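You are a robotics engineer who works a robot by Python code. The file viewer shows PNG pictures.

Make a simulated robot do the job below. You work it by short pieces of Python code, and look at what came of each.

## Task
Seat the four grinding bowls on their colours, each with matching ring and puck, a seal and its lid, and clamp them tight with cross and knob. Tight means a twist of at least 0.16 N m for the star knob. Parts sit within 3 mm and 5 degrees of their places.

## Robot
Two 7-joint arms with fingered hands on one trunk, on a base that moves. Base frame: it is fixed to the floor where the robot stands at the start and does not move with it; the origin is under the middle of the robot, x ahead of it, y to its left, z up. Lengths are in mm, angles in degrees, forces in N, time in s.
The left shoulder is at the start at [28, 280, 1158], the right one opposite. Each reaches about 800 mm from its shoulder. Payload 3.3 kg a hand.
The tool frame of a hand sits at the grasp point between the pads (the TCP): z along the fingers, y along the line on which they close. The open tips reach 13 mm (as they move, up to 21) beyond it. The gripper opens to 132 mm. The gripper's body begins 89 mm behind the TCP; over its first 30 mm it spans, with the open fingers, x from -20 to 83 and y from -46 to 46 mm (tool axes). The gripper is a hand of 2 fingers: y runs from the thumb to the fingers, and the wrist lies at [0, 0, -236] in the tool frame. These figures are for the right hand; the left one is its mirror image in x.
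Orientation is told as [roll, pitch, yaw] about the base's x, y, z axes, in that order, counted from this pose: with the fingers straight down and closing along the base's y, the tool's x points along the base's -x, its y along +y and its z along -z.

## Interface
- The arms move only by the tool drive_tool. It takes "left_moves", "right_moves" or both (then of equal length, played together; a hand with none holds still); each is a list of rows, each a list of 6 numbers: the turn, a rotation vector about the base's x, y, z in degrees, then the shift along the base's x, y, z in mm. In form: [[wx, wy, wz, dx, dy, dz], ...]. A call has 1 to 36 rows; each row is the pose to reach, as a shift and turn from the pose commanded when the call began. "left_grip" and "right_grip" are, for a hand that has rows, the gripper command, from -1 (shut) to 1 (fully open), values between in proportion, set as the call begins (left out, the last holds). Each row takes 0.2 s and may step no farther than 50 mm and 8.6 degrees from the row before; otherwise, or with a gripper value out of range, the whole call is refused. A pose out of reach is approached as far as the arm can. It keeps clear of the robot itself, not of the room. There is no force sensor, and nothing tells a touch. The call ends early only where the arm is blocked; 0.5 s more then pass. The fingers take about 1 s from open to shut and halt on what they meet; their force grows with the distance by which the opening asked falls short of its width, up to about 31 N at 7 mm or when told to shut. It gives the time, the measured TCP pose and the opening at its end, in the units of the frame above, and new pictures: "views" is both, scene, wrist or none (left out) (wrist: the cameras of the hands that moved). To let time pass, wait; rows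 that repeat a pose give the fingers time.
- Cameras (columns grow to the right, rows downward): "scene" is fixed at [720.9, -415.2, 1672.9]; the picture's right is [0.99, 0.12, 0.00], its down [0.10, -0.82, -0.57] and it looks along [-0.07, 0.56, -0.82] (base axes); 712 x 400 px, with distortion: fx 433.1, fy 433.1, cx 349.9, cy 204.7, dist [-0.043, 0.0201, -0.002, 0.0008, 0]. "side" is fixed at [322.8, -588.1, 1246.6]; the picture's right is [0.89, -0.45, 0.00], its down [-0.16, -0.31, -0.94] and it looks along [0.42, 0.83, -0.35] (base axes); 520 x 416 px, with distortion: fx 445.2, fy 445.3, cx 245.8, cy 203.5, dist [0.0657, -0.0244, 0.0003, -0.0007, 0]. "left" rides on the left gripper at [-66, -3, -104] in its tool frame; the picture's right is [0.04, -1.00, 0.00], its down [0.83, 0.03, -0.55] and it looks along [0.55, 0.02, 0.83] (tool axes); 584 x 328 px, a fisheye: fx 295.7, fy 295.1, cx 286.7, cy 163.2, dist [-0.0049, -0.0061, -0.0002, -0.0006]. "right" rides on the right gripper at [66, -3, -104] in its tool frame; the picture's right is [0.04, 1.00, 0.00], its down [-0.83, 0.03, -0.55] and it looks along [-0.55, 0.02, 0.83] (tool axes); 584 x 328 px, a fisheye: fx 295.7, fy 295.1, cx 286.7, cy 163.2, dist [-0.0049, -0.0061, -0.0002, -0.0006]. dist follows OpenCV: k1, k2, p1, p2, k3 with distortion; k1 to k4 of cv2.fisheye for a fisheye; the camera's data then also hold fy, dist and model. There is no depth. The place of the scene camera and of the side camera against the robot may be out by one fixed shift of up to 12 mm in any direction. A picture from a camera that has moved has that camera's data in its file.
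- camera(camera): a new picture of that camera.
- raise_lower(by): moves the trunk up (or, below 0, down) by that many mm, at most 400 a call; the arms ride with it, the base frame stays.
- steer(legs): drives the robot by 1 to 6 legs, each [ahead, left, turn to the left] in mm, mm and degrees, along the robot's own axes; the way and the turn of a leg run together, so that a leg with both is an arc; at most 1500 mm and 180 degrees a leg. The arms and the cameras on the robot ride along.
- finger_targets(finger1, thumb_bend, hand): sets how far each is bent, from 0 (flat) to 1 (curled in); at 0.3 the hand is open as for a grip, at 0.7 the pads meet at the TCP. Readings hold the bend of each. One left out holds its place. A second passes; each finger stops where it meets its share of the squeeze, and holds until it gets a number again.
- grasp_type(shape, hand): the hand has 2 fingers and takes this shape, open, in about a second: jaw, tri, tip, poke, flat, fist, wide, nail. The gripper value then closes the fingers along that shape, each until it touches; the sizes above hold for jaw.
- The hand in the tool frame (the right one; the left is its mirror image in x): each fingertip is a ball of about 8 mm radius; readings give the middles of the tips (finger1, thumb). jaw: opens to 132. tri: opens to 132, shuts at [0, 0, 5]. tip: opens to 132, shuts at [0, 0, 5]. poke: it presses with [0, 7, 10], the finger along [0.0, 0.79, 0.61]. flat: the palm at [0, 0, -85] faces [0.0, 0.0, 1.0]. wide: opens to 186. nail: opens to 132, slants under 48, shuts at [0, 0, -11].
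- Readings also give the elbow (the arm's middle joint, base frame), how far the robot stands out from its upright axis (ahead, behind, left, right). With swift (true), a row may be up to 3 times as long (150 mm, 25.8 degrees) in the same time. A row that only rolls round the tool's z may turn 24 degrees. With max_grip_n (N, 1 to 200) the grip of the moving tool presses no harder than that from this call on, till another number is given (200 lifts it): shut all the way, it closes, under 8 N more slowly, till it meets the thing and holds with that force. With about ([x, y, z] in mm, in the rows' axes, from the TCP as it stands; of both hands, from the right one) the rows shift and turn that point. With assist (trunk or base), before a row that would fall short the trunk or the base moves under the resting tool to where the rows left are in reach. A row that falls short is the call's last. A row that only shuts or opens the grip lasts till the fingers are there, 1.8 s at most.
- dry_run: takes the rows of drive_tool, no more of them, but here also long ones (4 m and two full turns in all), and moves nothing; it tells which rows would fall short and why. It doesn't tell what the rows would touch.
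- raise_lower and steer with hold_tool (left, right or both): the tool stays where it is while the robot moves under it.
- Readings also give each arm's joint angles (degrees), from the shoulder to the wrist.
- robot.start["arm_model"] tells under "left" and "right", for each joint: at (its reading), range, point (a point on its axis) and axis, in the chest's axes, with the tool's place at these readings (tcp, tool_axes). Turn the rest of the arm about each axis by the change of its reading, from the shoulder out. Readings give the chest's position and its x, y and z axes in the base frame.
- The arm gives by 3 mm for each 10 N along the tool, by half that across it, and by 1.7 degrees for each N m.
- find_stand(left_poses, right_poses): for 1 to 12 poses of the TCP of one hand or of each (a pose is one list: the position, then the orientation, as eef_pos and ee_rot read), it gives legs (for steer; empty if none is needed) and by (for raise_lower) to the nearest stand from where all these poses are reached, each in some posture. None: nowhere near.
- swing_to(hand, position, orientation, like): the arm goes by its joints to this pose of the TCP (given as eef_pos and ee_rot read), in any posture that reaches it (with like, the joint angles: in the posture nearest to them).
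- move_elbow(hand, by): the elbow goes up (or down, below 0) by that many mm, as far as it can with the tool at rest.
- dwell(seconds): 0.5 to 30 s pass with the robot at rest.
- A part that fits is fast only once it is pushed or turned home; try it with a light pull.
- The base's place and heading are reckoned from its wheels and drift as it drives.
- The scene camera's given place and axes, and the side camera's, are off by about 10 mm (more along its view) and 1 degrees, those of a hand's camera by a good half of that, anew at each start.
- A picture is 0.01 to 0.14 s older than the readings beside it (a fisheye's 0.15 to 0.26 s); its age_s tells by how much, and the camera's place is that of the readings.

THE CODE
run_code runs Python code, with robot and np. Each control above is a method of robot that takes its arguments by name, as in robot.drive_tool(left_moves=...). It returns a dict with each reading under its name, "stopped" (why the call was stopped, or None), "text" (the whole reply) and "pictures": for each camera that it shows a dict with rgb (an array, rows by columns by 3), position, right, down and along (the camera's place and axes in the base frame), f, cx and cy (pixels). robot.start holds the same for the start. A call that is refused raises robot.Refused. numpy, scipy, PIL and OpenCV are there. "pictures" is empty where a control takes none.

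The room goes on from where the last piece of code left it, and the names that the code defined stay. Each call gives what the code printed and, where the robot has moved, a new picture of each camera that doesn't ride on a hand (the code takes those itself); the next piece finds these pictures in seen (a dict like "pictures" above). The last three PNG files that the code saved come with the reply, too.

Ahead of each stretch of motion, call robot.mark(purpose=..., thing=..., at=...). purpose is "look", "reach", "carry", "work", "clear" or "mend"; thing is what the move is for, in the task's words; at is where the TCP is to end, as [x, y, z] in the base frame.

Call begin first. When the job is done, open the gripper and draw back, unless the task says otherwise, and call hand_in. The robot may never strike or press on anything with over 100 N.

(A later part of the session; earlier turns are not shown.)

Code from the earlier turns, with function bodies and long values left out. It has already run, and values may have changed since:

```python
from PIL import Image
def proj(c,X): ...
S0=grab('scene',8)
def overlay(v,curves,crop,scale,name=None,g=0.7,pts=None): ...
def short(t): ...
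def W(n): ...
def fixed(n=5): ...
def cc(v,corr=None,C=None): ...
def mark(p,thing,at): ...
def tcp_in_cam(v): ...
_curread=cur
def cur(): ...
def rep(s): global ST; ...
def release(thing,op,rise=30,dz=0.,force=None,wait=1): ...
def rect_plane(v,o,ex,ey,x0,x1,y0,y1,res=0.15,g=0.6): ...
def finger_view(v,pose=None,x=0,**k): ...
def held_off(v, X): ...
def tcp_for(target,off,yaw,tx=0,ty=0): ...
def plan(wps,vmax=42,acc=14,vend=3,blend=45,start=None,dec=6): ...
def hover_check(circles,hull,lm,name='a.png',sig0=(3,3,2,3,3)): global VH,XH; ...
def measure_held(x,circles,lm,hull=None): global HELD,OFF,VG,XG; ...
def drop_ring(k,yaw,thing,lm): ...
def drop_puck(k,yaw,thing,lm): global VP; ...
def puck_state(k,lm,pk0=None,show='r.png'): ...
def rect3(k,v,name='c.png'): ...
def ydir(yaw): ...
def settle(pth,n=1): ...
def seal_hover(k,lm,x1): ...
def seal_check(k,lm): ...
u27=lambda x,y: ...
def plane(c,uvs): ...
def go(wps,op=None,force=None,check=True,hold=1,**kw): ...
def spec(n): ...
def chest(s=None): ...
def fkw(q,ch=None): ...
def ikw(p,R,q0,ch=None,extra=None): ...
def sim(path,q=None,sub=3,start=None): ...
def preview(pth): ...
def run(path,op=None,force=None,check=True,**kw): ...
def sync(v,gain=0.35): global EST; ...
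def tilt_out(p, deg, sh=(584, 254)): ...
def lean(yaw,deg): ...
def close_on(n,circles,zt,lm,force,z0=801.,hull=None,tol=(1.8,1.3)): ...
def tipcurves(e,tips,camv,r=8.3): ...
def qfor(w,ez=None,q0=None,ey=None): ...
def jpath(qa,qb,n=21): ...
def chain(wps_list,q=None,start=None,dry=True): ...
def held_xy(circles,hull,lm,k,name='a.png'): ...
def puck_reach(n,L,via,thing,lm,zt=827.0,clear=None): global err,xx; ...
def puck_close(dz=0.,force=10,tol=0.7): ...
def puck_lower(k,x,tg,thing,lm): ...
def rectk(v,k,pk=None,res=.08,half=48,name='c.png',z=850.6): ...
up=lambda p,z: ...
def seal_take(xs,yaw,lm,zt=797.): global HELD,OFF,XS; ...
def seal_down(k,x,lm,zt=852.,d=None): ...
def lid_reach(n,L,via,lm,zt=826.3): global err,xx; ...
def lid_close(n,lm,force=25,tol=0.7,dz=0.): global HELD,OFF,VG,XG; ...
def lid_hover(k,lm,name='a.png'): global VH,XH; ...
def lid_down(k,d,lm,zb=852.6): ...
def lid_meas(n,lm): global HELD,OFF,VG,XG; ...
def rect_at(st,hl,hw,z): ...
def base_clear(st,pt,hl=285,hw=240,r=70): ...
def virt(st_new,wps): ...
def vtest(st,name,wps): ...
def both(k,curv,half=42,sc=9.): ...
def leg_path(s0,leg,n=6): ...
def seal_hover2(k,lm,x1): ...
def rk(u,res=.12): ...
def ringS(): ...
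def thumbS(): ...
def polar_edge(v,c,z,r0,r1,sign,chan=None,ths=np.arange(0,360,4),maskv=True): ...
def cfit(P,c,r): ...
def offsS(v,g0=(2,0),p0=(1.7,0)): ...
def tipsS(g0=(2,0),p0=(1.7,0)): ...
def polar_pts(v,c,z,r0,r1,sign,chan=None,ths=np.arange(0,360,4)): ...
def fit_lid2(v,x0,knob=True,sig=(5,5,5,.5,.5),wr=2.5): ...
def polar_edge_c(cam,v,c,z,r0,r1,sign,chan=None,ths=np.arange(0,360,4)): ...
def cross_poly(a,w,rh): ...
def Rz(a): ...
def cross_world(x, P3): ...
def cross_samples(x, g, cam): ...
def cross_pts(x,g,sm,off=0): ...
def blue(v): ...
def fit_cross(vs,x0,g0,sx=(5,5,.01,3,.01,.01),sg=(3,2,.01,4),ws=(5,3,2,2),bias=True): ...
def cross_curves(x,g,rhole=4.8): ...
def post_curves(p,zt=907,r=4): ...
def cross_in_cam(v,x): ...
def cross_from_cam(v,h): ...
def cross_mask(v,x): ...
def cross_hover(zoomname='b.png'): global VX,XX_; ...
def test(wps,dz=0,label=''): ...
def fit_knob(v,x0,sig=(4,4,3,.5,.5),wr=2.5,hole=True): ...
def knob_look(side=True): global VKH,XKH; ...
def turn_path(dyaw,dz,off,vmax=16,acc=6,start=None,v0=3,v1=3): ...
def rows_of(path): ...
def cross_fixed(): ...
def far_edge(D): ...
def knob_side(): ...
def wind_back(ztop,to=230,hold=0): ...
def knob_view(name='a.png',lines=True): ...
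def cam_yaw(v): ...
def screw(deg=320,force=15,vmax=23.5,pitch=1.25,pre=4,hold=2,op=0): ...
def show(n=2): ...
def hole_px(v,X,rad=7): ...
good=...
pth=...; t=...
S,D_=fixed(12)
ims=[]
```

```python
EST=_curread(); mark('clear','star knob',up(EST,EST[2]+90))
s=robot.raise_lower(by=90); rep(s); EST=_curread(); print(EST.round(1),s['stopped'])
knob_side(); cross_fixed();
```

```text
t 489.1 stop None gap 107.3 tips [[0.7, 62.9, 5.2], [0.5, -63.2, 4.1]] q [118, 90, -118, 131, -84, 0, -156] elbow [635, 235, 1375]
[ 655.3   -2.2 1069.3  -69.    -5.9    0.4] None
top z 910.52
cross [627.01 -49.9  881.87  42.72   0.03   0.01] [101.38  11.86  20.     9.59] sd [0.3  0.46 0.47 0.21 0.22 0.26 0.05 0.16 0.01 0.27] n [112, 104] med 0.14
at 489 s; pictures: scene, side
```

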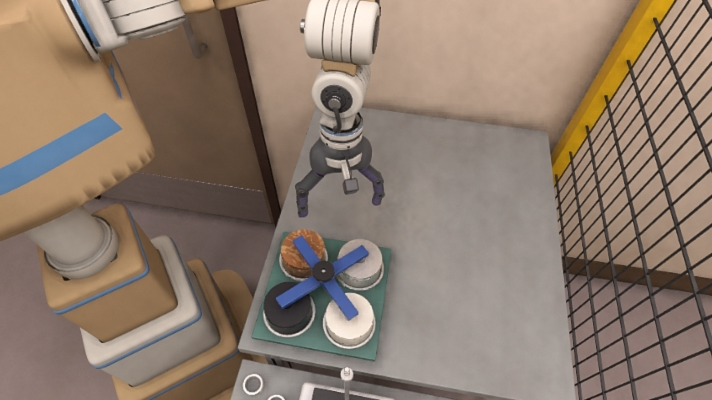

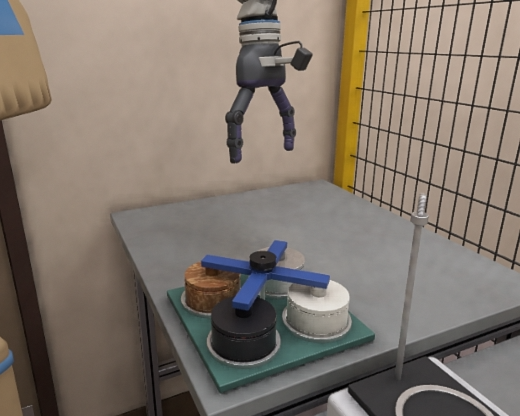

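Request:
hand_in()

```text
Handed in.
```

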